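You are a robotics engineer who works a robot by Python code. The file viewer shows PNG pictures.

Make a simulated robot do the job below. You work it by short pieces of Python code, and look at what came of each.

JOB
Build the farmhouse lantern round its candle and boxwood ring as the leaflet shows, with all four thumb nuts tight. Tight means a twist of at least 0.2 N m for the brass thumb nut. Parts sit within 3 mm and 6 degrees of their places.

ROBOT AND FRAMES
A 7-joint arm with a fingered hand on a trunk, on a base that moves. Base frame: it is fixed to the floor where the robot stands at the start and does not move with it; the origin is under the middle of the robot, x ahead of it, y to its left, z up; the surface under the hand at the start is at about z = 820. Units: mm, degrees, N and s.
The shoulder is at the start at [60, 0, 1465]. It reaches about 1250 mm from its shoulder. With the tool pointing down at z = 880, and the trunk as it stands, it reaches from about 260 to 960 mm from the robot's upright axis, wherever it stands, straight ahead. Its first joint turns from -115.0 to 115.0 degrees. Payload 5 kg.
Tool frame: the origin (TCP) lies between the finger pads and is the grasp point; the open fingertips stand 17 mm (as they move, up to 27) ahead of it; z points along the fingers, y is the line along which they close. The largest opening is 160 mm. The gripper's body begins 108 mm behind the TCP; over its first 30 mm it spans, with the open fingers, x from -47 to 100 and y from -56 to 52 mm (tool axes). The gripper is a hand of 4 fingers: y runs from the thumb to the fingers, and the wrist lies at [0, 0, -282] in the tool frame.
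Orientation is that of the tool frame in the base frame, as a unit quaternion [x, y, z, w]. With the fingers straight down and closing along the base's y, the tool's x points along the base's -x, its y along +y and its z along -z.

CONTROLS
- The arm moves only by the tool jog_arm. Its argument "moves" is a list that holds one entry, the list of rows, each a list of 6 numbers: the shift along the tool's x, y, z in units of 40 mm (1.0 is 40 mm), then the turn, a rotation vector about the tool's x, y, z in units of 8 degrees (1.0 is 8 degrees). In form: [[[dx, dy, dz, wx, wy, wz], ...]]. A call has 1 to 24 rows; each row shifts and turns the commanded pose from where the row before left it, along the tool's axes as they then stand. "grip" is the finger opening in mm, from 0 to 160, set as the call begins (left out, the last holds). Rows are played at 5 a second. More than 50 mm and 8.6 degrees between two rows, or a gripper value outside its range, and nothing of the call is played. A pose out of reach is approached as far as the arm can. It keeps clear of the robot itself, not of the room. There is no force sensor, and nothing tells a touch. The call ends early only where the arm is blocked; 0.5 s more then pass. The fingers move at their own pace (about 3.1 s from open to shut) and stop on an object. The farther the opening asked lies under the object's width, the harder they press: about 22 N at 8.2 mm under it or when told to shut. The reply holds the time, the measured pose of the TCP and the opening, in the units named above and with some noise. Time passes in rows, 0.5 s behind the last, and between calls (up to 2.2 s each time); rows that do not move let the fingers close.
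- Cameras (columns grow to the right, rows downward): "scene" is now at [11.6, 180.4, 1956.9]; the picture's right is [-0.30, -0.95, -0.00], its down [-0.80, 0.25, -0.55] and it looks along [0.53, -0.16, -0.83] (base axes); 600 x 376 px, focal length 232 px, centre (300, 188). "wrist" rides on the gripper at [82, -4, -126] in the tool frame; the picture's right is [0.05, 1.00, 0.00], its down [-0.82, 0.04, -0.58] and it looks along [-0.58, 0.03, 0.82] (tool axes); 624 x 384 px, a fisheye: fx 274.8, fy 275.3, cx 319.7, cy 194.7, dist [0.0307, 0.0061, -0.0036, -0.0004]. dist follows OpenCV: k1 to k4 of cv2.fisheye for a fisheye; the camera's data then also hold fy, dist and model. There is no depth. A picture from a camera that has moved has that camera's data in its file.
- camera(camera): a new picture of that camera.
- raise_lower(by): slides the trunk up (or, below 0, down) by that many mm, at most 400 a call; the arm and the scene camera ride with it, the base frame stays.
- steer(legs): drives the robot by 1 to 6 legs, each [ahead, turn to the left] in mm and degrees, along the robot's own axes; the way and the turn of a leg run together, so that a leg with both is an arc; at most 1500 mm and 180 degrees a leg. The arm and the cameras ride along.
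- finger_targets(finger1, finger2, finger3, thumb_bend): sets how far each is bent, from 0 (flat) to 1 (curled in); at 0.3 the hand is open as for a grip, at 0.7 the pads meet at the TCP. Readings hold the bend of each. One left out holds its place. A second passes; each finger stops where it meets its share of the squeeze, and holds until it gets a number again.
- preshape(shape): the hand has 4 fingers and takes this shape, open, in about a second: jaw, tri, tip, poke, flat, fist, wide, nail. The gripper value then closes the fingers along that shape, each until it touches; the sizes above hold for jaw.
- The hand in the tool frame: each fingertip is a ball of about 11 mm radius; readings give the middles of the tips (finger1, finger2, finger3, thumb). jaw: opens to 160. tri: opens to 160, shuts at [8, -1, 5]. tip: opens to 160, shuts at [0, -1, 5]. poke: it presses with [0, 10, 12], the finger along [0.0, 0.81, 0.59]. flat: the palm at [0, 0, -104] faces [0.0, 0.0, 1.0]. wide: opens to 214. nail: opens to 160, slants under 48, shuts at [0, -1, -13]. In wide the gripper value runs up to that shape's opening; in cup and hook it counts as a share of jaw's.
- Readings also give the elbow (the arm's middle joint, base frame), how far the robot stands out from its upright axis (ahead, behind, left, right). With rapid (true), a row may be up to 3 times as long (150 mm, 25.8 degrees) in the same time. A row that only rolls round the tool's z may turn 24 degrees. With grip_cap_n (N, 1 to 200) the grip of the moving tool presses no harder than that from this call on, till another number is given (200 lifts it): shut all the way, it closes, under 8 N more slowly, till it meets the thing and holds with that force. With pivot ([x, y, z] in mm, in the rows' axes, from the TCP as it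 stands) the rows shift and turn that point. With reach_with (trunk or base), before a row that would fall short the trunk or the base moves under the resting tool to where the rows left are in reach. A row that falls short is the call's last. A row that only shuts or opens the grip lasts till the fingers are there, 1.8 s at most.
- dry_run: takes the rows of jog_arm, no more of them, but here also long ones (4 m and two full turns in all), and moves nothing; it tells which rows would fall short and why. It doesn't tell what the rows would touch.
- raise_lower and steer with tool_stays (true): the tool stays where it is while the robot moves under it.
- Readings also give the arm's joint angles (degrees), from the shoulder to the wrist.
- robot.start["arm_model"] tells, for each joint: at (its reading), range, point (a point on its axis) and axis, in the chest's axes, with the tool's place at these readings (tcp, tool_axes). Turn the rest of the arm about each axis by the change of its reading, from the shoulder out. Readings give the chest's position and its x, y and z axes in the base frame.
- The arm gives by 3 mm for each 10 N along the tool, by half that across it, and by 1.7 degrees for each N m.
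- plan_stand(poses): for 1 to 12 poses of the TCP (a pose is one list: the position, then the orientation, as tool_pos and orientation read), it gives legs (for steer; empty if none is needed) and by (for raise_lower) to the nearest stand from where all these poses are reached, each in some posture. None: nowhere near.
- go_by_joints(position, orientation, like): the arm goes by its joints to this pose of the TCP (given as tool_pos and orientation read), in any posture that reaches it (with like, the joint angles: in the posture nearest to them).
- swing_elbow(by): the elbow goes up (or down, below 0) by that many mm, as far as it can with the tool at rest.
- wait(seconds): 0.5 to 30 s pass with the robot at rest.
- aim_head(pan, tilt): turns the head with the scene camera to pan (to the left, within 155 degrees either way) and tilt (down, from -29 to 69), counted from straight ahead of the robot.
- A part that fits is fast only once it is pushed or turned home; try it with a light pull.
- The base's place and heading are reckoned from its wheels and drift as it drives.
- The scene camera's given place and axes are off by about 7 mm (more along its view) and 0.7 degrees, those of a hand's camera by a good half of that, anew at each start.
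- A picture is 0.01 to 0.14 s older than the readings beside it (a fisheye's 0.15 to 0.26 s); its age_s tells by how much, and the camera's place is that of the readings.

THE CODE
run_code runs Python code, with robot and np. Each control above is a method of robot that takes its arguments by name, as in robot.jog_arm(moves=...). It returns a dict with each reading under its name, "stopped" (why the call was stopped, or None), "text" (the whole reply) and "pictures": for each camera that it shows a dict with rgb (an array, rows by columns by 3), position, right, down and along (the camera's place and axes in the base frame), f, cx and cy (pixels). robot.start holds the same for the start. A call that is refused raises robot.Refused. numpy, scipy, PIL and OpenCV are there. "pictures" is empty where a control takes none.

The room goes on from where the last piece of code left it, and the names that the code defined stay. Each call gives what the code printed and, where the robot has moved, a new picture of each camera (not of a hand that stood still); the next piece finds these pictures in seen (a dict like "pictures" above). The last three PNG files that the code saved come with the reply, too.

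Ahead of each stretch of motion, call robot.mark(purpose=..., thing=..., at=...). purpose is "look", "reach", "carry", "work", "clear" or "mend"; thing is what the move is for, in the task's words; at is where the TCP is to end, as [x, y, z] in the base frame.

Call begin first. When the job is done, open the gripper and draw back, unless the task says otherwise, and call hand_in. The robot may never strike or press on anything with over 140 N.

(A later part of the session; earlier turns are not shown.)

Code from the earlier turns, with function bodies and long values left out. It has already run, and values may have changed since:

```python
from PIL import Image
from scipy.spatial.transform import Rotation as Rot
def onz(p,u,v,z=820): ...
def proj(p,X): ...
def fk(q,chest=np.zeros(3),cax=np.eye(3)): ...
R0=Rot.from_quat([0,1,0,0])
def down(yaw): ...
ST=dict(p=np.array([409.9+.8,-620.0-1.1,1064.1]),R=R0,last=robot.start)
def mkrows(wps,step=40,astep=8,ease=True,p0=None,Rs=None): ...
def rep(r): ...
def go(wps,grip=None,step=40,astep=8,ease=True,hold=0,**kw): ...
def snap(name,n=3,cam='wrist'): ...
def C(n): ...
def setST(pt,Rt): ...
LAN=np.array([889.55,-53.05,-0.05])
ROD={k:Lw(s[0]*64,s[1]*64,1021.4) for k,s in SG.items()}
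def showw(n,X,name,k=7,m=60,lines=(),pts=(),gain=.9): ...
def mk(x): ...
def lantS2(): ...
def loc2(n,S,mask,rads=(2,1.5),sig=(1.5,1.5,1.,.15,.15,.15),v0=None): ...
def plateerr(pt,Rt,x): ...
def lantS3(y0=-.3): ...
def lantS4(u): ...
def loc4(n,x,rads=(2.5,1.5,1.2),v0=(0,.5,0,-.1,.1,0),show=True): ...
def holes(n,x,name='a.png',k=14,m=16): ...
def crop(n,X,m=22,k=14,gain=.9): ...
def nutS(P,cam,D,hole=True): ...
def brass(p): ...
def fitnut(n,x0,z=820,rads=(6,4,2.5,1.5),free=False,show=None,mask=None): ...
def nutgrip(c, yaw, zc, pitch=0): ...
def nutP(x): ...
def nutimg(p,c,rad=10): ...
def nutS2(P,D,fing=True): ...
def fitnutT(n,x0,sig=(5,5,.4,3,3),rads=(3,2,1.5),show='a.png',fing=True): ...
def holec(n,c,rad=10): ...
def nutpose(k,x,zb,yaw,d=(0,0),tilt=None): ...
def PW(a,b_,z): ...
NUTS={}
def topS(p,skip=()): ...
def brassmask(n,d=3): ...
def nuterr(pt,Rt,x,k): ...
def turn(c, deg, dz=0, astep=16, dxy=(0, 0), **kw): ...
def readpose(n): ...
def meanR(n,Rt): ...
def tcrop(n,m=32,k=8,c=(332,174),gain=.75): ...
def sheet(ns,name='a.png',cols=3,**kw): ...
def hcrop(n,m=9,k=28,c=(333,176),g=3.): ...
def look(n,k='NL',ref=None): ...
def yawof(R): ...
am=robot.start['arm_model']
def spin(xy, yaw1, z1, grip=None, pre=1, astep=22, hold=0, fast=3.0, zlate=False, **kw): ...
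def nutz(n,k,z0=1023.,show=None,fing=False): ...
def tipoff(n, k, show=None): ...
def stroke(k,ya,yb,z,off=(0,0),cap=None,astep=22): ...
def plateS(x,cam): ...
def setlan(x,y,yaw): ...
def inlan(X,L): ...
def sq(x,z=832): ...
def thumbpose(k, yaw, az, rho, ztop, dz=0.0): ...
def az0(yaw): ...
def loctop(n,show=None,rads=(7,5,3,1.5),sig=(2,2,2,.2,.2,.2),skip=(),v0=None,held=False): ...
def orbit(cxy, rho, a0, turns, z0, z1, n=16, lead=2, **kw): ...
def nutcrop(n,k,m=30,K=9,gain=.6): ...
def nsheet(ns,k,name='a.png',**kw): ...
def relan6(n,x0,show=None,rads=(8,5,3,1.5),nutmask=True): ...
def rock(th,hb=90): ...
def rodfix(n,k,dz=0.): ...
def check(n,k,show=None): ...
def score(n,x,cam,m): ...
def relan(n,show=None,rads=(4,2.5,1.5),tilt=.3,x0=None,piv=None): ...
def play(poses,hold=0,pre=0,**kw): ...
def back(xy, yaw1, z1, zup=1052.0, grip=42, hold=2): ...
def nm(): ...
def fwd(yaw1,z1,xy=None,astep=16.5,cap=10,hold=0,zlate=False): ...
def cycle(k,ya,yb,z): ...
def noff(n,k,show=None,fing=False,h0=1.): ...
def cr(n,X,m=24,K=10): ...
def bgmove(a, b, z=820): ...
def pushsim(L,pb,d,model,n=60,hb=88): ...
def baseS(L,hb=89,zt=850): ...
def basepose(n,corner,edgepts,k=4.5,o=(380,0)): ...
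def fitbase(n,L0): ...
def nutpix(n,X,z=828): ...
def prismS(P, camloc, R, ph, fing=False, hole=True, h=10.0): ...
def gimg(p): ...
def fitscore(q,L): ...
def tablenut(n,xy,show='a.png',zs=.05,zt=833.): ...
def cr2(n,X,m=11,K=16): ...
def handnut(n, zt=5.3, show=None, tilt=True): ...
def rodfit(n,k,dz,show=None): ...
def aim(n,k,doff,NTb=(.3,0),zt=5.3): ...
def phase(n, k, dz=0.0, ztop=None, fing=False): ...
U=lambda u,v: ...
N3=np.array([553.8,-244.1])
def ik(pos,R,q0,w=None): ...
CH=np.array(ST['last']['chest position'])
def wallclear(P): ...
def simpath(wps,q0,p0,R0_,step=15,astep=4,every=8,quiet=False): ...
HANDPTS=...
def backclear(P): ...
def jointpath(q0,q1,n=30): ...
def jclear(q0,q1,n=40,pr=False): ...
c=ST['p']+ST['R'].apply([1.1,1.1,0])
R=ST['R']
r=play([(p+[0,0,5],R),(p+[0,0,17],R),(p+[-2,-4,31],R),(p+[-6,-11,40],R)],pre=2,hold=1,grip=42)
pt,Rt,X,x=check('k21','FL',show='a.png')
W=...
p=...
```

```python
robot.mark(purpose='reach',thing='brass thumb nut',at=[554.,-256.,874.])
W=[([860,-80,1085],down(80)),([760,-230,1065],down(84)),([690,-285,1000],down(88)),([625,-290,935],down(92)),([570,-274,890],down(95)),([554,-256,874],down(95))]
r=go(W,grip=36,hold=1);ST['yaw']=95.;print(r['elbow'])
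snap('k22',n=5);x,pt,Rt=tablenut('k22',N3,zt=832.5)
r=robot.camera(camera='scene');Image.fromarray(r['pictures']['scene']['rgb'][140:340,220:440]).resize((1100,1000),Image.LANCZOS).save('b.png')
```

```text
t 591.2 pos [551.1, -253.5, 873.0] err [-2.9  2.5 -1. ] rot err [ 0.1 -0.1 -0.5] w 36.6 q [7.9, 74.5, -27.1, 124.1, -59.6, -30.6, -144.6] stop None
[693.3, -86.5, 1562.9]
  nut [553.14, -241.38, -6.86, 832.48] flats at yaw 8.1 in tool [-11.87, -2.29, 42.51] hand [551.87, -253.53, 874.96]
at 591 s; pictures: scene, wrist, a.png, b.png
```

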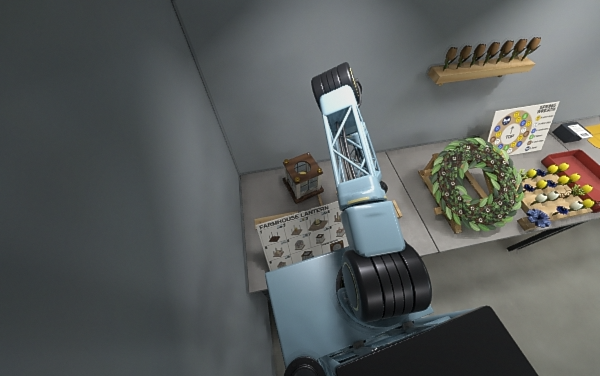

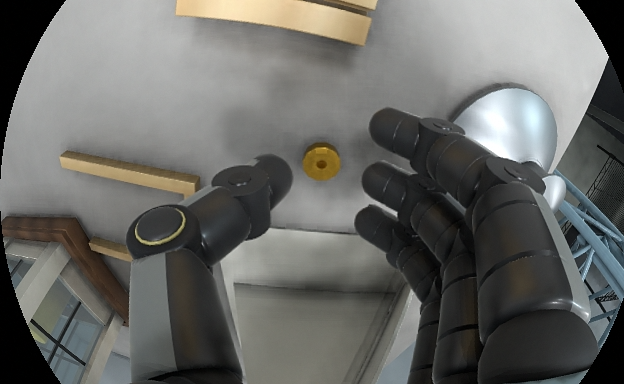

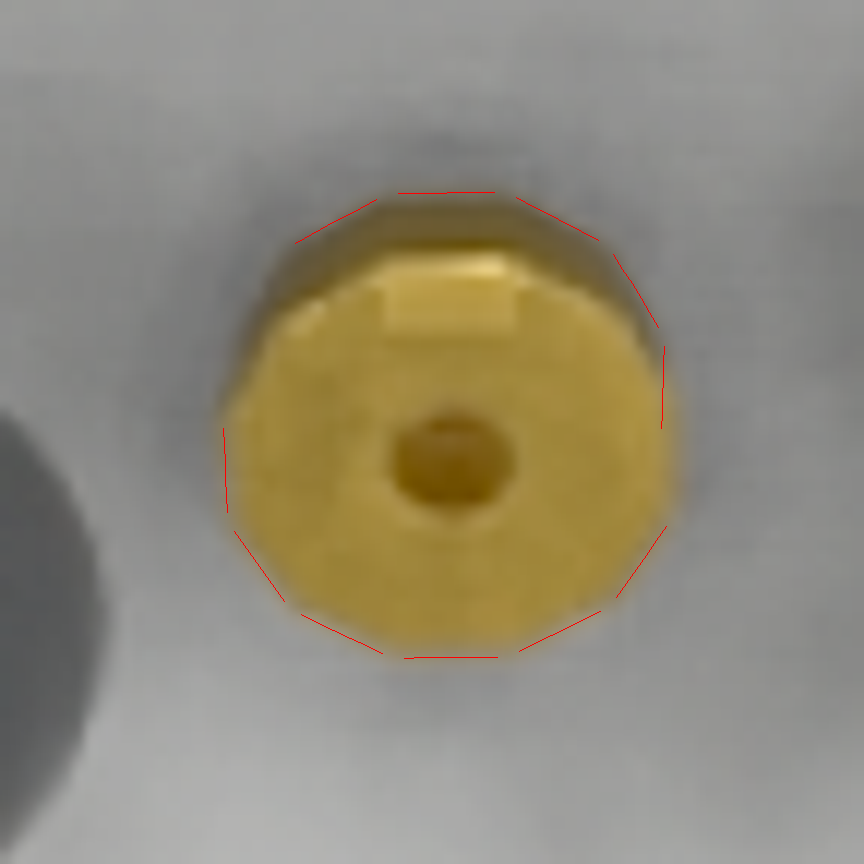

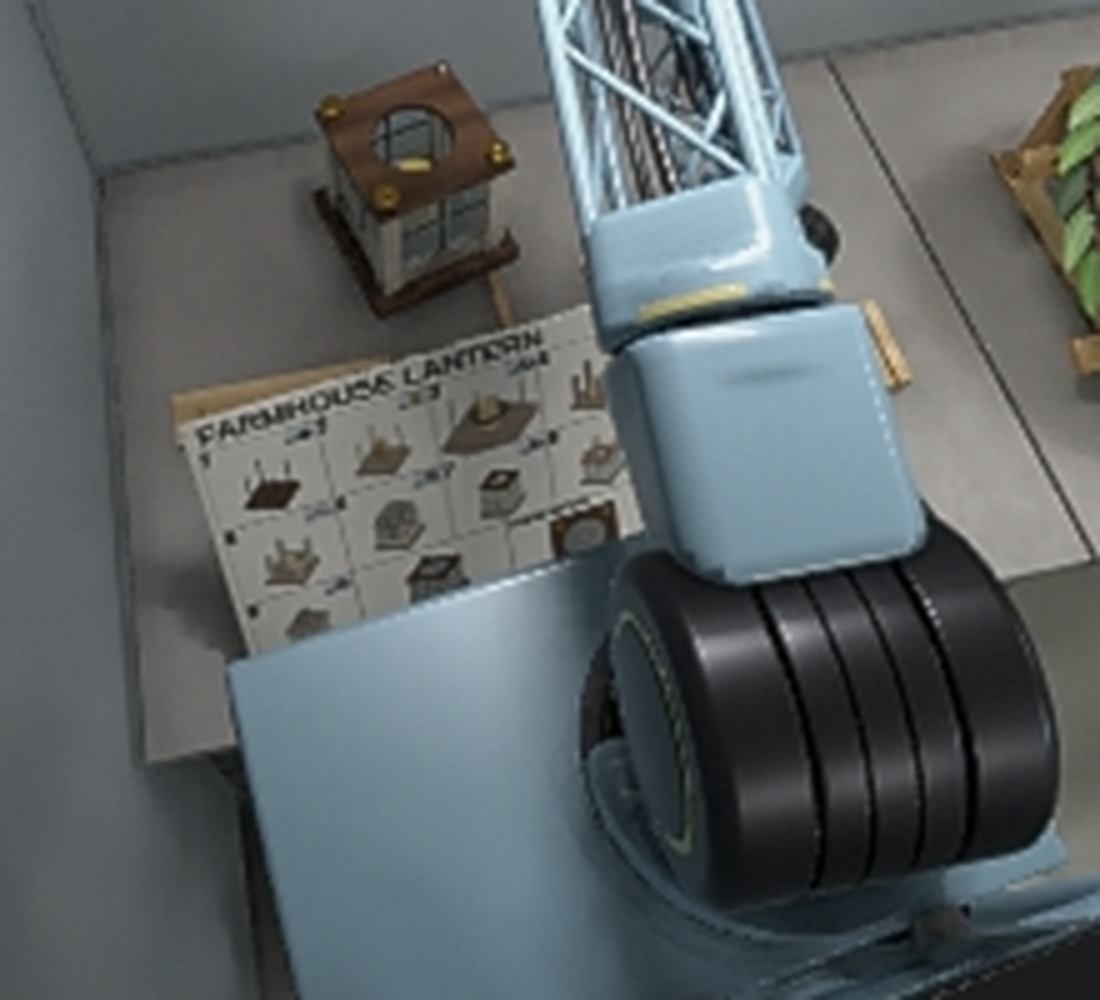

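```python
Rn=down(98.5);tg=np.r_[x[:2],0]-Rn.apply([.4,.9,0]);cmd=ST['p']+np.r_[tg[:2]-pt[:2],0];cmd[2]=839.0
robot.mark(purpose='reach',thing='brass thumb nut',at=[float(v) for v in cmd])
r=go([(np.r_[cmd[:2]+[0,-1],855],Rn),(cmd,Rn)],step=12,hold=2);ST['yaw']=98.5
snap('k23',n=5);x,pt,Rt=tablenut('k23',x[:2],zt=832.5);print(yawof(Rt),r['fingertips'])
```

```text
t 592.7 pos [554.0, -239.2, 839.0] err [-2.1  4.1  0. ] rot err [ 0.1  0.2 -0.8] w 36.6 q [5.5, 79.1, -26.7, 121.6, -56.2, -32.0, -147.2] stop None
  nut [554.04, -240.81, -7.77, 832.47] flats at yaw 7.2 in tool [1.63, 1.34, 8.08] hand [555.18, -239.05, 840.56]
97.84588226672729 [[29.5, 28.4, 7.3], [0.0, 28.5, 5.4], [-29.5, 28.6, 6.1], [0.1, -31.5, 4.3]]
at 593 s; pictures: scene, wrist, a.png
```

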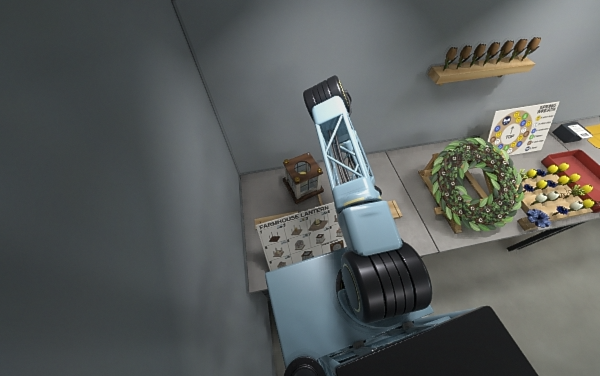

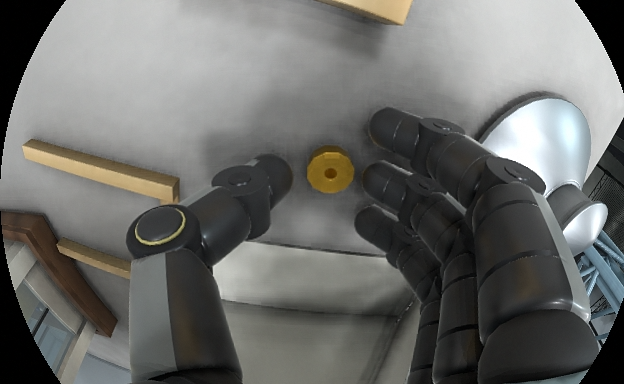

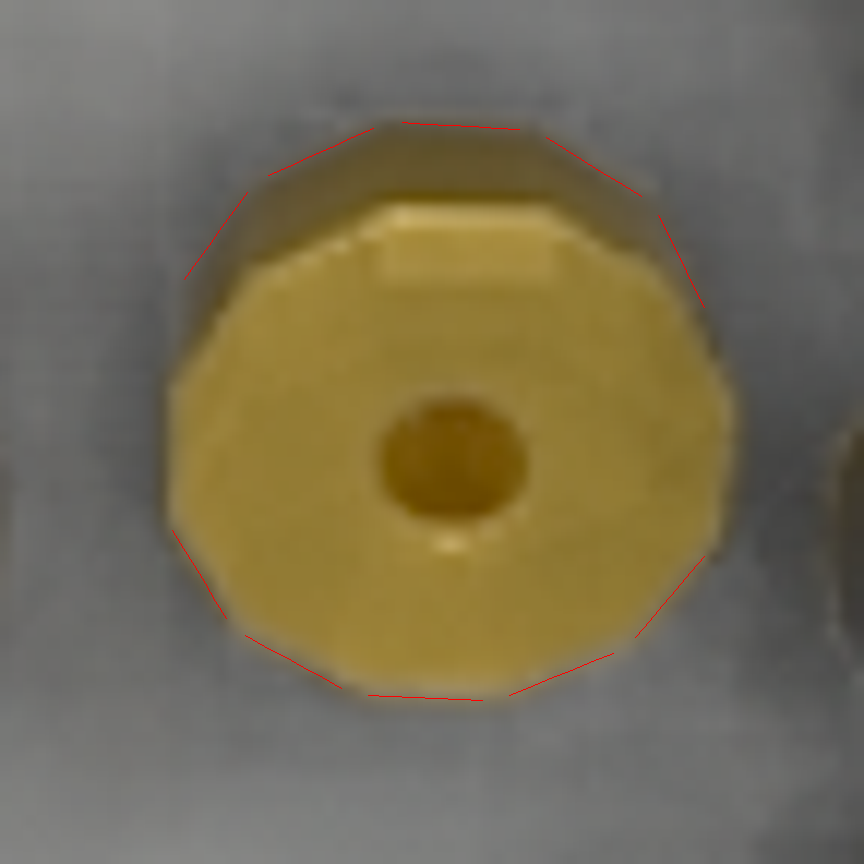

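```python
cmd=ST['p']+ST['R'].apply([1.2,.4,2.8])
robot.mark(purpose='reach',thing='brass thumb nut',at=[float(v) for v in cmd])
r=play([(cmd,ST['R'])],hold=0)
r=play([(cmd,ST['R'])],hold=2,grip=10,grip_cap_n=10)
snap('k24',n=5);NT,tl=handnut('k24',zt=5.3,show='a.png');x,pt,Rt=tablenut('k24',x[:2],zt=832.5,show=None)
qa=r['joint angles']
for S,ys in[((740,-290,1060),85),((720,-310,1020),85),((740,-300,1100),85),((700,-330,980),85)]:
    q1,o=simpath([([560,-262,870],down(97)),([625,-290,930],down(92)),(S,down(ys))],qa,ST['p'],ST['R'],quiet=True);print(S,q1.round(0))
    for pe,ye in [((800,-260,1100),100),((820,-230,1110),100),((780,-280,1100),100),((860,-190,1120),105)]:
        qe=ik(np.array(pe,float),down(ye),[40,52,30,108,-45,30,-157]);print('   ',pe,ye,qe.round(0),jclear(q1,qe))
```

```text
t 593.2 pos [553.8, -239.5, 838.7] err [-2.1  5.1  2.5] rot err [ 0.1  0.1 -0.8] w 36.7 q [5.4, 79.2, -26.7, 121.6, -56.0, -32.3, -147.3] stop None
  elbow [705.4, -66.0, 1525.9] tips [[29.7, 27.7, 5.7], [0.0, 28.5, 5.4], [-29.5, 28.6, 6.1], [0.1, -31.5, 4.3]]
t 594.4 pos [554.1, -241.7, 836.4] err [-1.8  2.9  0.2] rot err [ 0.  -0.2 -0.6] w 21.5 q [5.5, 79.3, -26.8, 121.5, -56.0, -32.5, -147.4] stop None
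  elbow [703.7, -67.8, 1522.5] tips [[30.0, 16.3, 5.2], [-0.2, 20.3, 6.9], [-30.1, 17.5, 3.9], [-1.0, -22.6, 3.7]]
  k24 nut top in tool [2.26, 0.22, 5.3] phase 13.5 tilt -1.9
  nut [554.52, -241.55, -6.64, 832.46] flats at yaw 8.4 in tool [1.63, 0.23, 5.86] hand [554.51, -239.93, 838.33]
(740, -290, 1060) [  -4.   60.  -41.  111. -113.  -38.  -76.]
    (800, -260, 1100) 100 [  49.   53.   33.  105.  -48.   36. -176.] back 132 lowest 973 elbowwall 336 lantern 97 leaflet 94
    (820, -230, 1110) 100 [  46.   53.   34.  104.  -47.   38. -174.] back 117 lowest 976 elbowwall 336 lantern 76 leaflet 94
    (780, -280, 1100) 100 [  51.   53.   33.  107.  -48.   35. -178.] back 145 lowest 974 elbowwall 336 lantern 115 leaflet 94
    (860, -190, 1120) 105 [  42.   54.   36.  100.  -46.   41. -176.] back 87 lowest 975 elbowwall 336 lantern 52 leaflet 94
(720, -310, 1020) [   1.   62.  -38.  110. -109.  -36.  -82.]
    (800, -260, 1100) 100 [  49.   53.   33.  105.  -48.   36. -176.] back 140 lowest 952 elbowwall 368 lantern 97 leaflet 94
    (820, -230, 1110) 100 [  46.   53.   34.  104.  -47.   38. -174.] back 124 lowest 954 elbowwall 368 lantern 76 leaflet 94
    (780, -280, 1100) 100 [  51.   53.   33.  107.  -48.   35. -178.] back 154 lowest 953 elbowwall 368 lantern 117 leaflet 94
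    (860, -190, 1120) 105 [  42.   54.   36.  100.  -46.   41. -176.] back 92 lowest 952 elbowwall 368 lantern 51 leaflet 94
(740, -300, 1100) [  -5.   57.  -45.  111. -117.  -41.  -75.]
    (800, -260, 1100) 100 [  49.   53.   33.  105.  -48.   36. -176.] back 128 lowest 991 elbowwall 331 lantern 98 leaflet 116
    (820, -230, 1110) 100 [  46.   53.   34.  104.  -47.   38. -174.] back 114 lowest 994 elbowwall 331 lantern 79 leaflet 116
    (780, -280, 1100) 100 [  51.   53.   33.  107.  -48.   35. -178.] back 141 lowest 991 elbowwall 331 lantern 118 leaflet 116
    (860, -190, 1120) 105 [  42.   54.   36.  100.  -46.   41. -176.] back 84 lowest 994 elbowwall 331 lantern 56 leaflet 116
(700, -330, 980) [   5.   66.  -35.  109. -105.  -33.  -88.]
    (800, -260, 1100) 100 [  49.   53.   33.  105.  -48.   36. -176.] back 143 lowest 928 elbowwall 401 lantern 97 leaflet 105
    (820, -230, 1110) 100 [  46.   53.   34.  104.  -47.   38. -174.] back 127 lowest 930 elbowwall 401 lantern 75 leaflet 104
    (780, -280, 1100) 100 [  51.   53.   33.  107.  -48.   35. -178.] back 159 lowest 929 elbowwall 401 lantern 117 leaflet 105
    (860, -190, 1120) 105 [  42.   54.   36.  100.  -46.   41. -176.] back 94 lowest 927 elbowwall 401 lantern 50 leaflet 104
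at 594 s; pictures: scene, wrist, a.png
```

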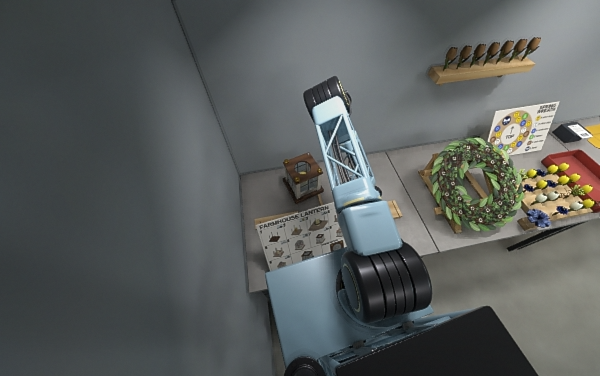

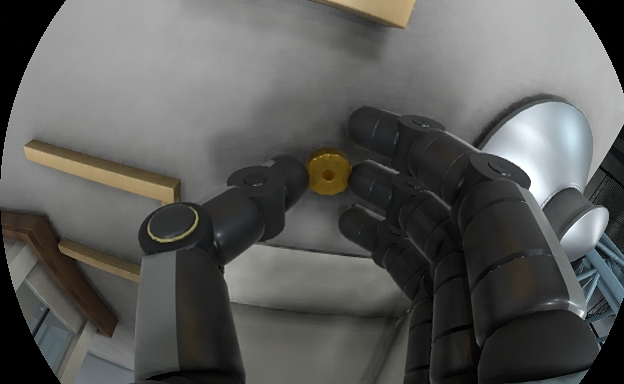

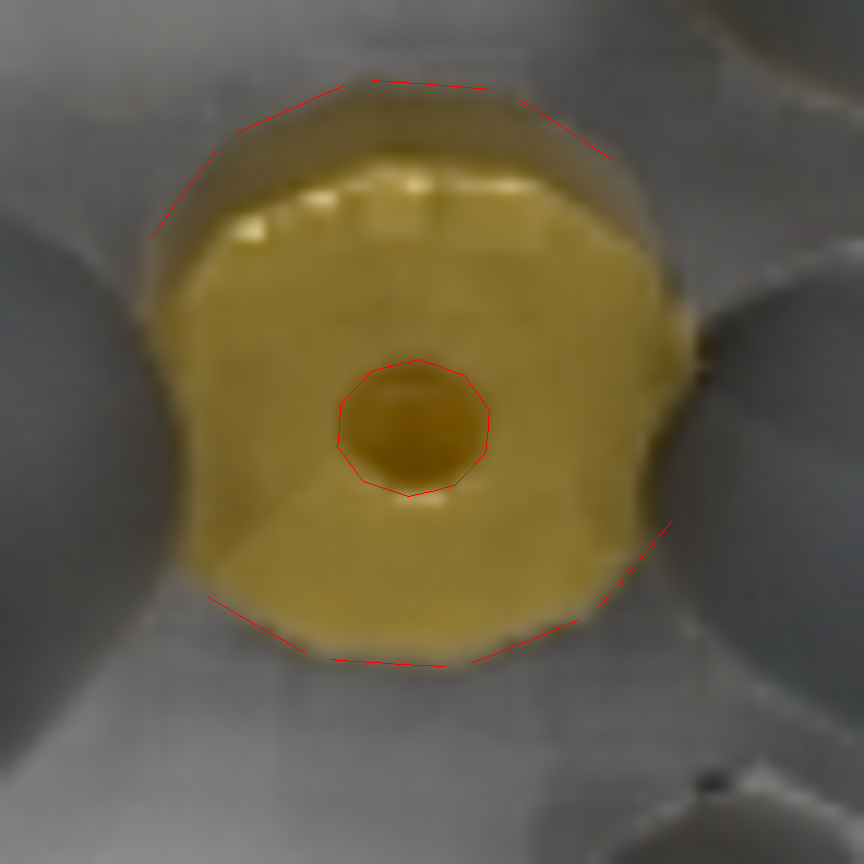

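```python
S=np.array([690,-315,975.]);WS=[([556,-250,858],down(98)),([575,-275,890],down(96)),([630,-300,935],down(90)),(S,down(85))]
q1,o=simpath(WS,qa,ST['p'],ST['R'],quiet=True);print(q1.round(0))
E=np.array([810,-245,1100.])
for like in([40,52,30,108,-45,30,-150],[36,48,22,108,-35,28,-150],[45,55,38,108,-55,38,-150]):
    qe=ik(E,down(80),like);print(qe.round(0),fk(qe,CH)[2][3].round(0),jclear(q1,qe,pr=like[0]==40))
    q3,o=simpath([([900,-150,1085],down(95)),([952,-106,1066],down(110)),([952,-106,1029],down(110))],qe,E,down(80),quiet=True);print(' at FR',q3.round(0),o[-1][2].round(0))
    q4,o=simpath([([952,-106,1029],down(y)) for y in(30,-50,-125)],q3,[952,-106,1029],down(110),quiet=True);print(' end of stroke',q4.round(0),o[-1][2].round(0))
    q5,o=simpath([([933,22,1029],down(126))],q3,[952,-106,1029],down(110),quiet=True);print(' at FL',q5.round(0),o[-1][2].round(0))
    q6,o=simpath([([933,22,1029],down(y)) for y in(30,-60,-150,-231)],q5,[933,22,1029],down(126),quiet=True);print(' end of stroke',q6.round(0),o[-1][2].round(0),round(wallclear(o[-1][2])))
```

```text
[   5.   65.  -34.  111. -103.  -31.  -91.]
code278:9: RuntimeWarning: invalid value encountered in arccos
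  if pr and int(f*(n-1)+.5)%4==0:print(p_.round(0),'tilt',round(np.degrees(np.arccos(-M[2,2]))),np.round(o[-1]))
Traceback (most recent call last):
  File "code285", line 5, in <module>
    qe=ik(E,down(80),like);print(qe.round(0),fk(qe,CH)[2][3].round(0),jclear(q1,qe,pr=like[0]==40))
                                                                      ~~~~~~^^^^^^^^^^^^^^^^^^^^^^
  File "code278", line 9, in jclear
    if pr and int(f*(n-1)+.5)%4==0:print(p_.round(0),'tilt',round(np.degrees(np.arccos(-M[2,2]))),np.round(o[-1]))
                                                            ~~~~~^^^^^^^^^^^^^^^^^^^^^^^^^^^^^^^^
ValueError: cannot convert float NaN to integer
at 594 s; pictures: none, as the robot has not moved
```

```python
def jclear(q0,q1,n=41,pr=False):
    o=[]
    for i,f in enumerate(np.linspace(0,1,n)):
        q=np.array(q0)+(np.array(q1)-q0)*f;p_,M,pts=fk(q,CH);H=HANDPTS@M.T+p_
        dl=np.linalg.norm(np.maximum(np.abs(H-[880,-50,922])-[105,105,102],0),axis=1).min()
        df=np.linalg.norm(np.maximum(np.abs(H-[570,0,953])-[45,178,133],0),axis=1).min()
        o.append((backclear(H).min(),H[:,2].min(),wallclear(pts[3]),dl,df))
        if pr and i%4==0:print(p_.round(0),'tilt',round(np.degrees(np.arccos(np.clip(-M[2,2],-1,1)))),np.round(o[-1]))
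    o=np.array(o);return 'back %.0f lowest %.0f elbowwall %.0f lantern %.0f leaflet %.0f'%tuple(o.min(0))
for like in([40,52,30,108,-45,30,-150],[36,48,22,108,-35,28,-150],[45,55,38,108,-55,38,-150]):
    qe=ik(E,down(80),like);print(qe.round(0),fk(qe,CH)[2][3].round(0),jclear(q1,qe,pr=like[0]==40))
    q3,o=simpath([([900,-150,1085],down(95)),([952,-106,1066],down(110)),([952,-106,1029],down(110))],qe,E,down(80),quiet=True);print(' at FR',q3.round(0),o[-1][2].round(0))
    q4,o=simpath([([952,-106,1029],down(y)) for y in(30,-50,-125)],q3,[952,-106,1029],down(110),quiet=True);print(' end of stroke',q4.round(0),o[-1][2].round(0))
    q5,o=simpath([([933,22,1029],down(126))],q3,[952,-106,1029],down(110),quiet=True);print(' at FL',q5.round(0),o[-1][2].round(0))
    q6,o=simpath([([933,22,1029],down(y)) for y in(30,-60,-150,-231)],q5,[933,22,1029],down(126),quiet=True);print(' end of stroke',q6.round(0),o[-1][2].round(0),round(wallclear(o[-1][2])))
```

```text
[ 692. -315.  972.] tilt 0 [247. 955. 399. 146.  89.]
[ 719. -313.  960.] tilt 4 [225. 940. 427. 135.  87.]
[ 742. -312.  955.] tilt 8 [205. 932. 455. 128.  92.]
[ 762. -311.  955.] tilt 11 [188. 931. 481. 124.  99.]
[ 779. -310.  961.] tilt 12 [173. 936. 507. 119. 108.]
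[ 792. -307.  972.] tilt 13 [160. 946. 531. 107. 117.]
[ 801. -301.  988.] tilt 12 [150. 962. 554.  95. 128.]
[ 807. -292. 1007.] tilt 11 [143. 983. 575.  86. 138.]
[ 811. -280. 1032.] tilt 8 [ 138. 1009.  595.   87.  139.]
[ 812. -264. 1062.] tilt 4 [ 135. 1041.  614.   77.  142.]
[ 812. -245. 1097.] tilt 0 [ 135. 1080.  630.   78.  153.]
[  45.   53.   30.  105.  -44.   35. -157.] [ 522. -281. 1738.] back 135 lowest 931 elbowwall 399 lantern 74 leaflet 87
 at FR [  31.   68.   35.   85.  -50.   44. -175.] [ 633. -221. 1620.]
 end of stroke [ -1.  62. -14.  85.  22.  35.  11.] [ 673.   -1. 1660.]
 at FL [  23.   67.   37.   90.  -55.   43. -177.] [ 656. -161. 1628.]
 end of stroke [-26.  66. -36.  90.  53.  42. 106.] [ 647.  184. 1631.] 155
[  41.   51.   25.  105.  -37.   33. -162.] [ 534. -256. 1748.] back 135 lowest 938 elbowwall 399 lantern 77 leaflet 89
 at FR [  28.   66.   30.   85.  -44.   41. -178.] [ 638. -199. 1633.]
 end of stroke [ -5.  63. -20.  85.  30.  37.   6.] [ 675.   26. 1652.]
 at FL [  20.   65.   32.   90.  -48.   40. -180.] [ 658. -137. 1643.]
 end of stroke [-29.  69. -41.  90.  59.  45. 103.] [ 643.  205. 1616.] 135
[  50.   55.   37.  105.  -52.   39. -151.] [ 507. -312. 1720.] back 135 lowest 919 elbowwall 399 lantern 69 leaflet 84
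 at FR [  34.   70.   41.   85.  -58.   48. -171.] [ 625. -246. 1601.]
 end of stroke [ 4. 61. -6. 85. 10. 34. 20.] [ 669.  -36. 1665.]
 at FL [  27.   70.   43.   90.  -62.   47. -173.] [ 652. -188. 1607.]
 end of stroke [-21.  64. -29.  90.  45.  38. 111.] [ 652.  151. 1650.] 187
at 594 s; pictures: none, as the robot has not moved
```

```python
robot.mark(purpose='carry',thing='brass thumb nut',at=[952.,-106.,1066.])
p=ST['p'].copy()
rows,poses=mkrows([([558,-254,866],down(98)),([577,-278,893],down(96)),([630,-300,935],down(90)),(S,down(85))],step=36,astep=8,p0=p+[0,-1,9],Rs=ST['R'])
r=play([(p+[0,0,3],ST['R']),(p+[0,-1,9],ST['R'])]+poses,hold=1);ST['yaw']=85.
snap('k25',n=3);NT,tl=handnut('k25',zt=5.5,show='a.png')
qe=ik(E,down(80),[45,55,38,108,-55,38,-150]);print(qe.round(1),jclear(r['joint angles'],qe))
```

```text
t 597.0 pos [687.5, -312.3, 975.5] err [-2.5  2.7  0.5] rot err [ 0.1  0.2 -0.4] w 16.7 q [7.4, 63.1, -30.6, 112.1, -106.6, -28.2, -88.3] stop None
  elbow [666.7, -82.1, 1657.1] tips [[30.5, 13.0, 5.3], [-0.2, 22.1, 6.8], [-29.8, 14.6, 5.8], [-0.1, -20.1, 3.3]]
  k25 nut top in tool [1.9, 1.06, 5.5] phase 12.0 tilt 5.4
[  50.3   55.    37.6  105.1  -52.4   39.1 -151.3] back 136 lowest 929 elbowwall 416 lantern 72 leaflet 81
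at 597 s; pictures: scene, wrist, a.png
```

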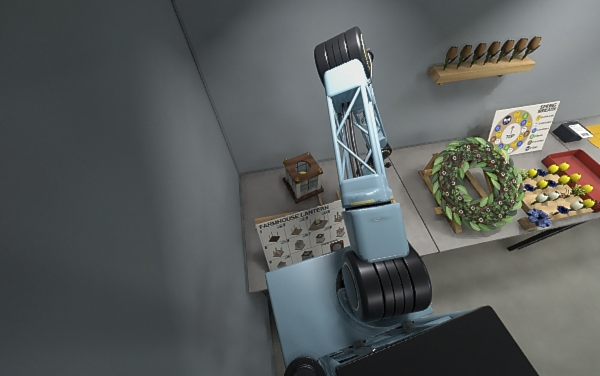

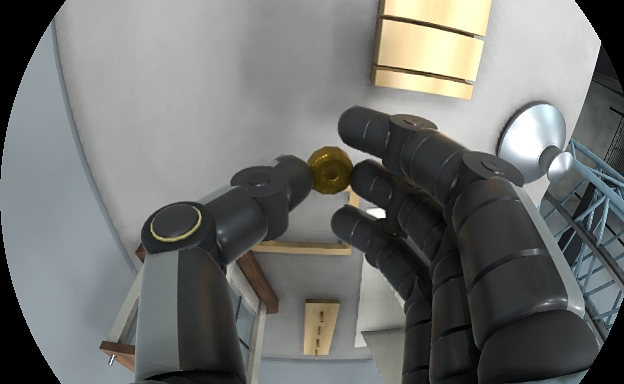

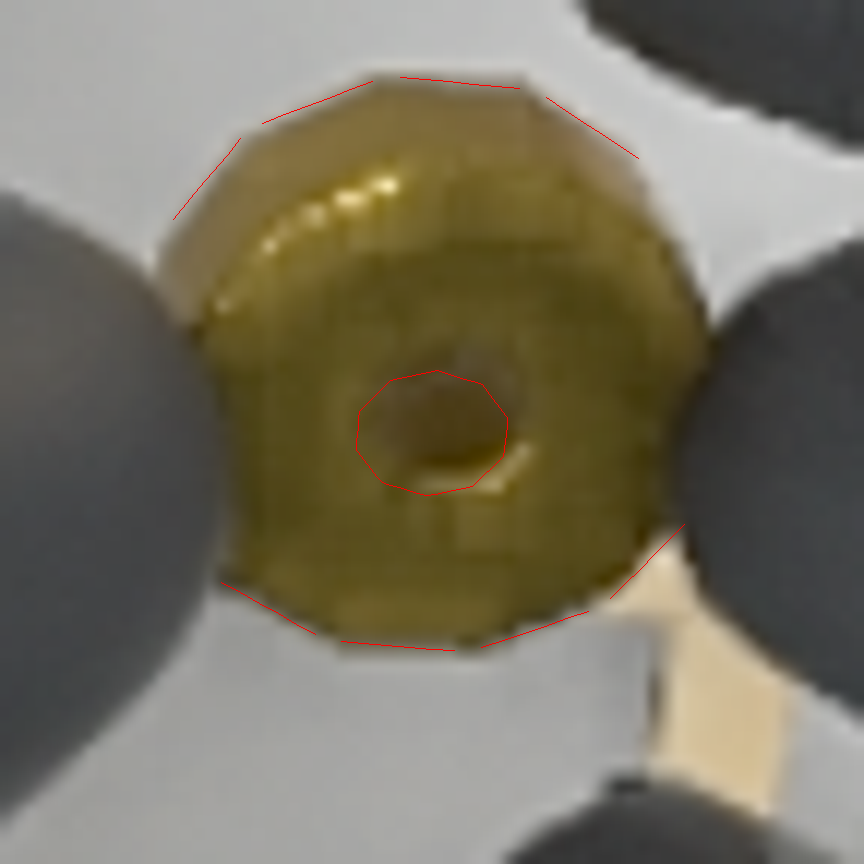

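```python
robot.mark(purpose='carry',thing='brass thumb nut',at=[952.,-106.,1066.])
try:
    r=robot.go_by_joints(position=[float(v) for v in E],orientation=[float(v) for v in down(80).as_quat()],like=[float(v) for v in qe])
    setST(E,down(80));ST['yaw']=80.;rep(r);print(r['elbow'],r['text'][:300])
    snap('k26',n=3);NT,tl=handnut('k26',zt=5.5,show='a.png')
    x=relan('k26',show='b.png',piv=LAN[:2]);print(x.round(2))
except robot.Refused as e:print('refused',e)
```

```text
refused it found no way there; nothing moved
at 597 s; pictures: scene, wrist
```

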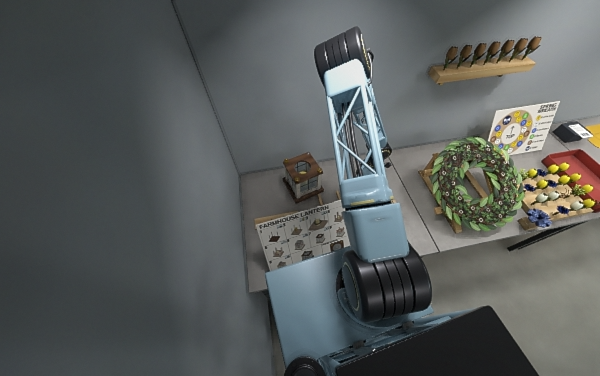

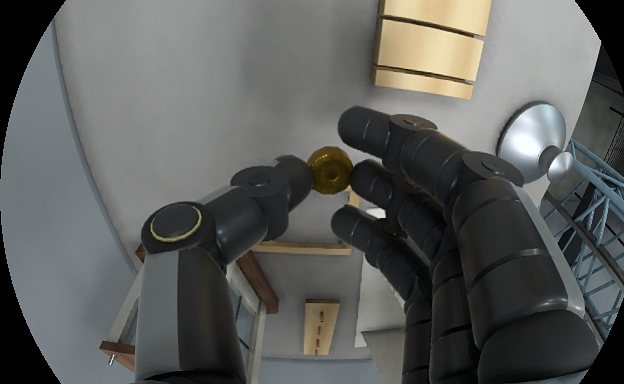

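```python
qs=ST['last']['joint angles'];done=False
for E,ye,like in[((800,-280,1090),80,[42,52,28,108,-42,32,-150]),((780,-310,1080),80,[46,52,28,108,-42,32,-150]),((760,-340,1050),75,[48,52,24,108,-38,28,-150]),((740,-360,1020),70,[46,52,18,110,-36,22,-140])]:
    E=np.array(E,float);qe=ik(E,down(ye),like);print(E,qe.round(1),jclear(qs,qe))
    try:
        r=robot.go_by_joints(position=[float(v) for v in E],orientation=[float(v) for v in down(ye).as_quat()],like=[float(v) for v in qe])
        setST(E,down(ye));ST['yaw']=float(ye);rep(r);print(r['elbow']);done=True;break
    except robot.Refused as e:print('refused',e)
if done:
    snap('k26',n=3);NT,tl=handnut('k26',zt=5.5,show='a.png')
```

```text
[ 800. -280. 1090.] [  47.6   53.3   29.5  104.   -43.9   34.7 -160.7] back 142 lowest 938 elbowwall 416 lantern 102 leaflet 85
refused it found no way there; nothing moved
[ 780. -310. 1080.] [  50.9   54.1   29.5  104.5  -45.5   34.  -162.4] back 159 lowest 935 elbowwall 416 lantern 127 leaflet 85
refused it found no way there; nothing moved
[ 760. -340. 1050.] [  50.7   55.7   24.8  103.9  -43.3   30.3 -162. ] back 176 lowest 934 elbowwall 416 lantern 142 leaflet 85
refused it found no way there; nothing moved
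[ 740. -360. 1020.] [  51.    57.7   21.6  103.8  -43.1   27.1 -159.2] back 193 lowest 928 elbowwall 416 lantern 144 leaflet 85
refused it found no way there; nothing moved
at 597 s; pictures: scene, wrist
```

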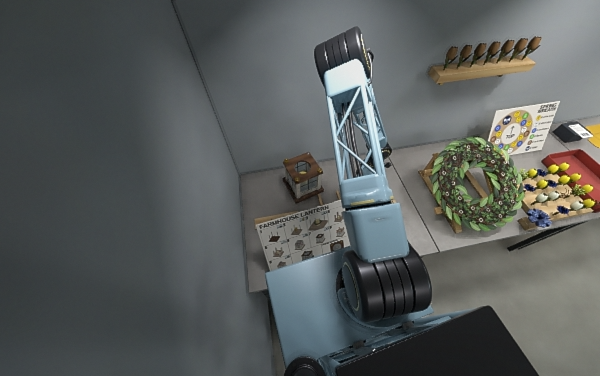

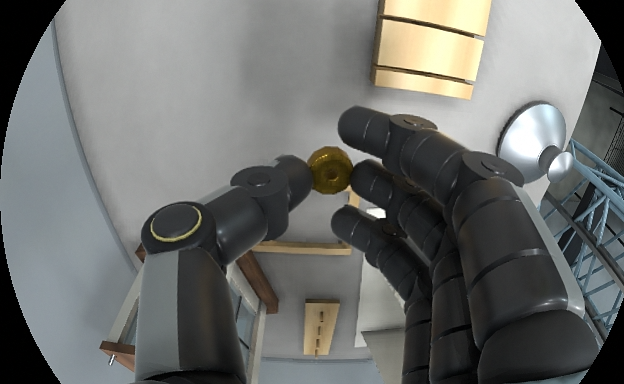

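```python
import time
AX=np.array([np.array(a)/np.linalg.norm(a) for a in am['axis']]);PT=np.array(am['point'],float);AT=np.array(am['at'],float);TC=np.array(am['tcp'],float);TA=np.array(am['tool_axes']).T
KK=np.array([[[0,-a[2],a[1]],[a[2],0,-a[0]],[-a[1],a[0],0]] for a in AX]);K2=KK@KK;LIM=np.array(am['range'],float)
def bfk(Q):
    N=len(Q);Rm=np.tile(np.eye(3),(N,1,1));t=np.zeros((N,3));P=[];A=[];th=np.radians(Q-AT)
    for i in range(7):
        P.append(Rm@PT[i]+t);A.append(Rm@AX[i]);Ri=np.eye(3)+np.sin(th[:,i])[:,None,None]*KK[i]+(1-np.cos(th[:,i]))[:,None,None]*K2[i]
        t=t+np.einsum('nij,nj->ni',Rm,PT[i]-Ri@PT[i]);Rm=Rm@Ri
    p=Rm@TC+t;P=np.stack(P,1);A=np.stack(A,1);J=np.concatenate([np.cross(A,p[:,None]-P)/300,A],2).transpose(0,2,1)
    return p+CH,Rm@TA,J,P+CH
def btrack(q0,Ps,Ms,w=np.ones(7),lam=1e-4,keep=False):
    Q=np.tile(np.array(q0,float),(Ps.shape[0],1));H=[]
    for k in range(Ps.shape[1]):
        for it in range(2):
            p,M,J,P=bfk(Q);D=Ms[:,k]@M.transpose(0,2,1);e=np.c_[(Ps[:,k]-p)/300,.5*np.c_[D[:,2,1]-D[:,1,2],D[:,0,2]-D[:,2,0],D[:,1,0]-D[:,0,1]]]
            Jw=J*w;Q=Q+np.degrees(w*np.einsum('nji,nj->ni',Jw,np.linalg.solve(Jw@Jw.transpose(0,2,1)+lam*np.eye(6),e[...,None])[...,0]))
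        H.append(Q.copy())
    return np.stack(H,1)
def posesof(wps,p0,R0_,step=15,astep=4):
    rows,poses=mkrows(wps,step,astep,False,p0=np.array(p0,float),Rs=R0_);return np.array([a for a,b in poses])[None],np.array([b.as_matrix() for a,b in poses])[None]
qs=np.array(ST['last']['joint angles']);pS,MS,_,_=bfk(qs[None]);pS=pS[0];RS=Rot.from_matrix(MS[0]);print(qs,pS)
# the straight joint path, fed as poses
qe=ik(np.array([810,-245,1100.]),down(80),[45,55,38,108,-55,38,-150]);F=np.linspace(0,1,60)[1:];pp,MM,_,_=bfk(qs+(qe-qs)*F[:,None]);print(btrack(qs,pp[None],MM[None])[0,::6].round(0))
# check against the real runs
Ps,Ms=posesof([([860,-80,1085],down(80)),([760,-230,1065],down(84)),([690,-285,1000],down(88)),([625,-290,935],down(92)),([570,-274,890],down(95)),([554,-256,874],down(95))],[926.6,12.3,1068.5],down(78))
print(btrack([-30.8,66.3,-44.9,92.2,-120.3,-48.7,-27.0],Ps,Ms)[0,-1].round(1),'real',[7.9,74.5,-27.1,124.1,-59.6,-30.6,-144.6])
```

```text
[   7.4   63.1  -30.6  112.1 -106.6  -28.2  -88.3] [ 689.4 -310.8  974.8]
[[   8.   63.  -30.  112. -105.  -27.  -90.]
 [  10.   63.  -25.  111.  -98.  -23.  -97.]
 [  11.   63.  -23.  111.  -90.  -19. -103.]
 [  10.   63.  -22.  110.  -85.  -17. -106.]
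 [   9.   63.  -21.  109.  -85.  -16. -103.]
 [   7.   62.  -22.  108.  -92.  -15.  -94.]
 [   3.   62.  -27.  108. -101.  -18.  -81.]
 [  -2.   62.  -32.  107. -108.  -24.  -71.]
 [  -6.   61.  -37.  106. -114.  -30.  -63.]
 [  -8.   59.  -40.  106. -119.  -37.  -59.]]
[   8.3   74.1  -27.2  124.   -60.2  -30.4 -144.8] real [7.9, 74.5, -27.1, 124.1, -59.6, -30.6, -144.6]
at 597 s; pictures: none, as the robot has not moved
```

```python
R0m=R0.as_matrix()
def pathposes(X,start,end,ns=14):
    N=len(X);Wp=np.concatenate([np.tile(start,(N,1,1)),X.reshape(N,-1,6),np.tile(end,(N,1,1))],1);f=np.linspace(0,1,ns+1)[1:]
    V=np.concatenate([Wp[:,i,None]+(Wp[:,i+1]-Wp[:,i])[:,None]*f[None,:,None] for i in range(Wp.shape[1]-1)],1);v=V.reshape(-1,6)
    M=(Rot.from_rotvec(np.c_[v[:,3],v[:,4],0*v[:,0]],degrees=True)*Rot.from_rotvec(np.c_[0*v[:,0],0*v[:,0],v[:,5]],degrees=True)).as_matrix()@R0m
    return V[...,:3],M.reshape(N,-1,3,3),Wp
start=np.r_[ST['p'],0,0,85.];end=np.array([952,-106,1066,0,0,100.])
HP2=np.vstack([HANDPTS,[[0,0,-282],[60,0,-282],[-60,0,-282],[0,60,-282],[0,-60,-282],[50,50,-200],[-50,50,-200],[50,-50,-200],[-50,-50,-200]]])
def cost(X,q0=qs,info=False):
    Ps,Ms,Wp=pathposes(X,start,end);H=btrack(q0,Ps,Ms);qf=H[:,-1]
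    Hp=np.einsum('nkij,mj->nkmi',Ms,HP2)+Ps[:,:,None]
    dl=np.linalg.norm(np.maximum(np.abs(Hp-[880,-50,922])-[105,105,102],0),axis=-1).min(2);need=np.r_[np.full(Ps.shape[1]-14,55.),np.linspace(55,20,14)]
    df=np.linalg.norm(np.maximum(np.abs(Hp-[570,0,953])-[45,178,133],0),axis=-1).min((1,2));bw=backclear(Hp).min(2);nb=np.r_[np.full(Ps.shape[1]-14,60.),np.linspace(60,0,14)]
    pen=np.maximum(need-dl,0).max(1)+np.maximum(50-df,0)+np.maximum(nb-bw,0).max(1)+np.maximum(900-Hp[...,2].min((1,2)),0)+np.maximum(-560-Hp[...,1].min((1,2)),0)+np.maximum(480-Hp[...,0].min((1,2)),0)
    lim=np.maximum(np.maximum(LIM[:,0]+5-H,H-LIM[:,1]+5),0).max((1,2))
    d=np.diff(Wp,axis=1);T_=np.maximum(np.linalg.norm(d[...,:3],axis=2)/40,np.linalg.norm(d[...,3:],axis=2)/8);L=T_.sum(1)
    dq=np.abs(np.diff(np.concatenate([np.tile(q0,(len(X),1,1)),H],1),axis=1)).max(2)/np.repeat(T_/14,14,1);tl=np.hypot(Wp[...,3],Wp[...,4]).max(1)
    c=np.maximum(38-qf[:,5],0)*1.5+np.maximum(30-qf[:,2],0)*.6+np.abs(qf[:,6]+160)*.05+L*.6+pen*.5+lim+np.maximum(dq.max(1)-16,0)*.5+np.maximum(tl-30,0)+tl*.1
    if info:return c,qf,L,pen,dq.max(1),tl,H
    return c
rng=np.random.default_rng(0);res=[];t0=time.time()
for trial in range(3):
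    mu=np.r_[700,-330,1000,0,0,85,800,-260,1090,0,0,90.];Cv=np.diag(np.tile([80,80,70,20,20,45.],2)**2)
    for g in range(22):
        X=rng.multivariate_normal(mu,Cv,300);c=cost(X);el=X[np.argsort(c)[:35]];Cv=.5*Cv+.5*np.cov((el-mu).T,bias=True)+.5*np.outer(el.mean(0)-mu,el.mean(0)-mu);mu=el.mean(0)
    c,qf,L,pen,dq,tl,H=cost(mu[None],info=True);res.append((c[0],mu));print(round(time.time()-t0),c.round(1),mu.round(0),qf.round(0),'rows',L.round(1),'pen',pen.round(1),'dq',dq.round(1),'tilt',tl.round(0))
```

```text
4 [9.2] [ 710. -312. 1077.   -5.  -17.   72.  760. -198. 1119.  -16.   -8.   58.] [[  31.   64.   36.   87.  -48.   45. -166.]] rows [11.8] pen [0.] dq [15.8] tilt [18.]
8 [9.1] [ 716. -302. 1071.   -4.  -17.   71.  750. -193. 1122.  -16.   -7.   57.] [[  31.   64.   36.   87.  -48.   45. -166.]] rows [11.8] pen [0.] dq [16.] tilt [18.]
12 [9.6] [ 723. -312. 1045.   -4.  -17.   69.  778. -225. 1119.  -17.   -9.   55.] [[  31.   64.   36.   87.  -48.   45. -166.]] rows [12.2] pen [0.] dq [15.5] tilt [20.]
at 597 s; pictures: none, as the robot has not moved
```

```python
mu=np.array([716,-302,1071,-4,-17,71,752,-200,1122,-16,-7,57.])
c,qf,L,pen,dq,tl,H=cost(mu[None],info=True);print(H[0,::3].round(0),pen)
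X=mu+rng.normal(size=(200,12))*np.tile([8,8,8,1.5,1.5,3],2);c,qf,L,pen,dq,tl,H=cost(X,info=True);print('flipped share',(qf[:,5]>0).mean(),np.percentile(qf,[5,50,95],axis=0).round(0))
Ps,Ms,_=pathposes(mu[None],start,end)
for lam in(1e-5,1e-3,1e-2,5e-2):print(lam,btrack(qs,Ps,Ms,lam=lam)[0,-1].round(0))
def RW(v):return Rot.from_rotvec([v[3],v[4],0],degrees=True)*down(v[5])
WF=[(mu[:3],RW(mu[:6])),(mu[6:9],RW(mu[6:])),(end[:3]+[-8,-3,4],down(100))]
rows,poses=mkrows(WF,step=32,astep=6.5);print(len(rows))
Ps=np.array([a for a,b in poses])[None];Ms=np.array([b.as_matrix() for a,b in poses])[None];H=btrack(qs,Ps,Ms)[0];print(H.round(0))
print(robot.dry_run(moves=[rows+[[0,0,0,0,0,90/8]]*4])['text'])
```

```text
[[   8.   62.  -30.  113. -105.  -27.  -91.]
 [  10.   58.  -27.  116.  -98.  -24.  -95.]
 [  12.   55.  -25.  119.  -91.  -22. -101.]
 [  12.   52.  -25.  121.  -81.  -22. -108.]
 [  12.   50.  -26.  124.  -73.  -24. -114.]
 [   9.   48.  -25.  125.  -70.  -21. -111.]
 [   7.   45.  -23.  126.  -71.  -14. -105.]
 [   7.   43.  -17.  126.  -74.   -5.  -97.]
 [  12.   41.   -6.  125.  -73.    6.  -94.]
 [  13.   40.   -1.  124.  -68.   14.  -95.]
 [  22.   43.   12.  117.  -60.   22. -113.]
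 [  27.   48.   21.  110.  -55.   29. -129.]
 [  30.   54.   28.  102.  -52.   35. -143.]
 [  32.   60.   33.   93.  -50.   42. -156.]] [0.]
flipped share 0.765 [[ -15.   63.  -37.   87. -133.  -46. -168.]
 [  31.   64.   35.   87.  -49.   45. -165.]
 [  33.   65.   39.   87.  -44.   47.  -50.]]
1e-05 [  32.   64.   37.   87.  -49.   46. -165.]
0.001 [  32.   64.   37.   87.  -49.   46. -165.]
0.01 [  32.   64.   36.   87.  -48.   46. -166.]
0.05 [  31.   64.   35.   87.  -47.   45. -166.]
17
[[   9.   61.  -29.  113. -104.  -27.  -91.]
 [  11.   57.  -27.  116.  -97.  -24.  -96.]
 [  13.   53.  -24.  120.  -87.  -22. -104.]
 [  14.   50.  -23.  123.  -75.  -22. -113.]
 [  11.   47.  -23.  125.  -68.  -20. -114.]
 [   7.   45.  -21.  126.  -67.  -12. -108.]
 [   7.   42.  -16.  126.  -67.   -3. -102.]
 [  10.   40.   -7.  125.  -66.    8.  -98.]
 [  14.   41.    1.  122.  -63.   15. -103.]
 [  20.   43.    9.  118.  -60.   19. -113.]
 [  24.   45.   15.  114.  -57.   23. -123.]
 [  28.   48.   21.  110.  -55.   27. -132.]
 [  30.   52.   26.  105.  -53.   31. -141.]
 [  32.   56.   30.  100.  -51.   36. -149.]
 [  32.   59.   33.   94.  -50.   40. -157.]
 [  32.   62.   35.   90.  -49.   44. -163.]
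 [  32.   63.   36.   88.  -48.   45. -165.]]
every row is in reach
fingertips at the last pose, as now bent (base frame): [[936.0, -141.0, 1064.0], [922.0, -113.0, 1062.0], [925.0, -82.0, 1064.0], [964.0, -106.0, 1066.0]]
at 597 s; pictures: scene, wrist
```

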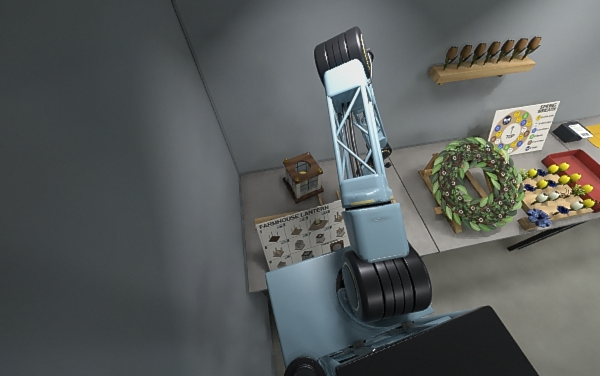

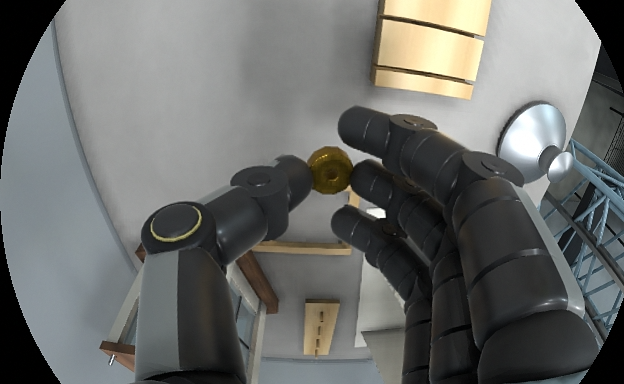

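```python
sg=np.tile([8,8,8,1.5,1.5,3],2);Cv=np.diag(np.tile([20,20,20,5,5,12.],2)**2)
for g in range(14):
    X=rng.multivariate_normal(mu,Cv,120);Nn=rng.normal(size=(5,12))*sg;Nn=np.r_[Nn,-Nn];c=cost((X[:,None]+Nn[None]).reshape(-1,12)).reshape(120,10).mean(1)
    el=X[np.argsort(c)[:18]];Cv=.5*Cv+.5*np.cov((el-mu).T,bias=True)+.5*np.outer(el.mean(0)-mu,el.mean(0)-mu);mu=el.mean(0)
c,qf,L,pen,dq,tl,H=cost(mu[None],info=True);print(mu.round(0),qf.round(0),L,pen,dq,tl)
X=mu+rng.normal(size=(300,12))*sg;c,qf,L,pen,dq,tl,H=cost(X,info=True);print('share',(qf[:,5]>0).mean())
WF=[(mu[:3],RW(mu[:6])),(mu[6:9],RW(mu[6:])),([925,-122,1082],down(96)),([951,-107,1067],down(104))]
rows,poses=mkrows(WF,step=32,astep=6.5);print(len(rows))
Ps=np.array([a for a,b in poses])[None];Ms=np.array([b.as_matrix() for a,b in poses])[None];H=btrack(qs,Ps,Ms)[0];print(H[::2].round(0),H[-1].round(0))
Hp=np.einsum('kij,mj->kmi',Ms[0],HP2)+Ps[0][:,None]
print('lantern',np.linalg.norm(np.maximum(np.abs(Hp-[880,-50,922])-[105,105,102],0),axis=-1).min(1).round(0),'back',backclear(Hp).min(1).round(0),'leaflet',np.linalg.norm(np.maximum(np.abs(Hp-[570,0,953])-[45,178,133],0),axis=-1).min(1).round(0))
print(robot.dry_run(moves=[rows+[[0,0,0,0,0,90/8]]*4])['text'][:200])
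r2,_=mkrows([([780,-240,1090],down(90)),([951,-107,1067],down(104))],step=32,astep=6.5);print(robot.dry_run(moves=[r2+[[0,0,0,0,0,90/8]]*4])['text'][:400])
```

```text
[ 707. -305. 1090.   -7.  -19.   63.  743. -209. 1122.  -15.  -12.   45.] [[  31.   64.   36.   87.  -48.   45. -166.]] [13.6] [0.] [14.9] [19.9]
share 0.9966666666666667
20
[[   9.   61.  -30.  113. -104.  -27.  -91.]
 [  13.   54.  -25.  120.  -89.  -22. -101.]
 [  12.   48.  -25.  126.  -66.  -23. -114.]
 [   4.   44.  -25.  129.  -54.  -16. -110.]
 [  -3.   41.  -22.  128.  -46.   -3. -101.]
 [  13.   41.   -2.  121.  -54.    7. -108.]
 [  26.   45.   16.  114.  -53.   19. -124.]
 [  32.   52.   27.  105.  -50.   30. -141.]
 [  34.   58.   34.   96.  -48.   40. -157.]
 [  33.   64.   37.   88.  -49.   45. -168.]] [  32.   64.   37.   87.  -49.   46. -169.]
lantern [156. 161. 153. 145. 141. 128. 105.  87.  78.  68.  63.  59.  56.  52.  49.  46.  43.  38.  30.  26.] back [249. 250. 252. 255. 258. 257. 252. 246. 241. 215. 190. 165. 141. 118.  95.  73.  52.  32.  21.  16.] leaflet [ 87.  81.  75.  70.  70.  70.  79.  74.  78.  89. 104. 121. 140. 161. 184. 208. 230. 247. 258. 262.]
every row is in reach
fingertips at the last pose, as now bent (base frame): [[946.0, -139.0, 1061.0], [930.0, -112.0, 1059.0], [931.0, -81.0, 1061.0], [971.0, -102.0, 1063.0]]
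would fall short: row 17, 18 (row 17: joint 7 at its end (1 is at the shoulder); short by 0.0 mm and 31.0 degrees; another posture of the arm reaches the last pose; with reach_with the robot looks for a place from which the rows are in reach)
fingertips at the last pose, as now bent (base frame): [[946.0, -139.0, 1061.0], [930.0, -112.0, 1059.0], [931.0, -81.0, 1061.0], [971.0, -102.0, 1063.0]]
at 597 s; pictures: scene, wrist
```

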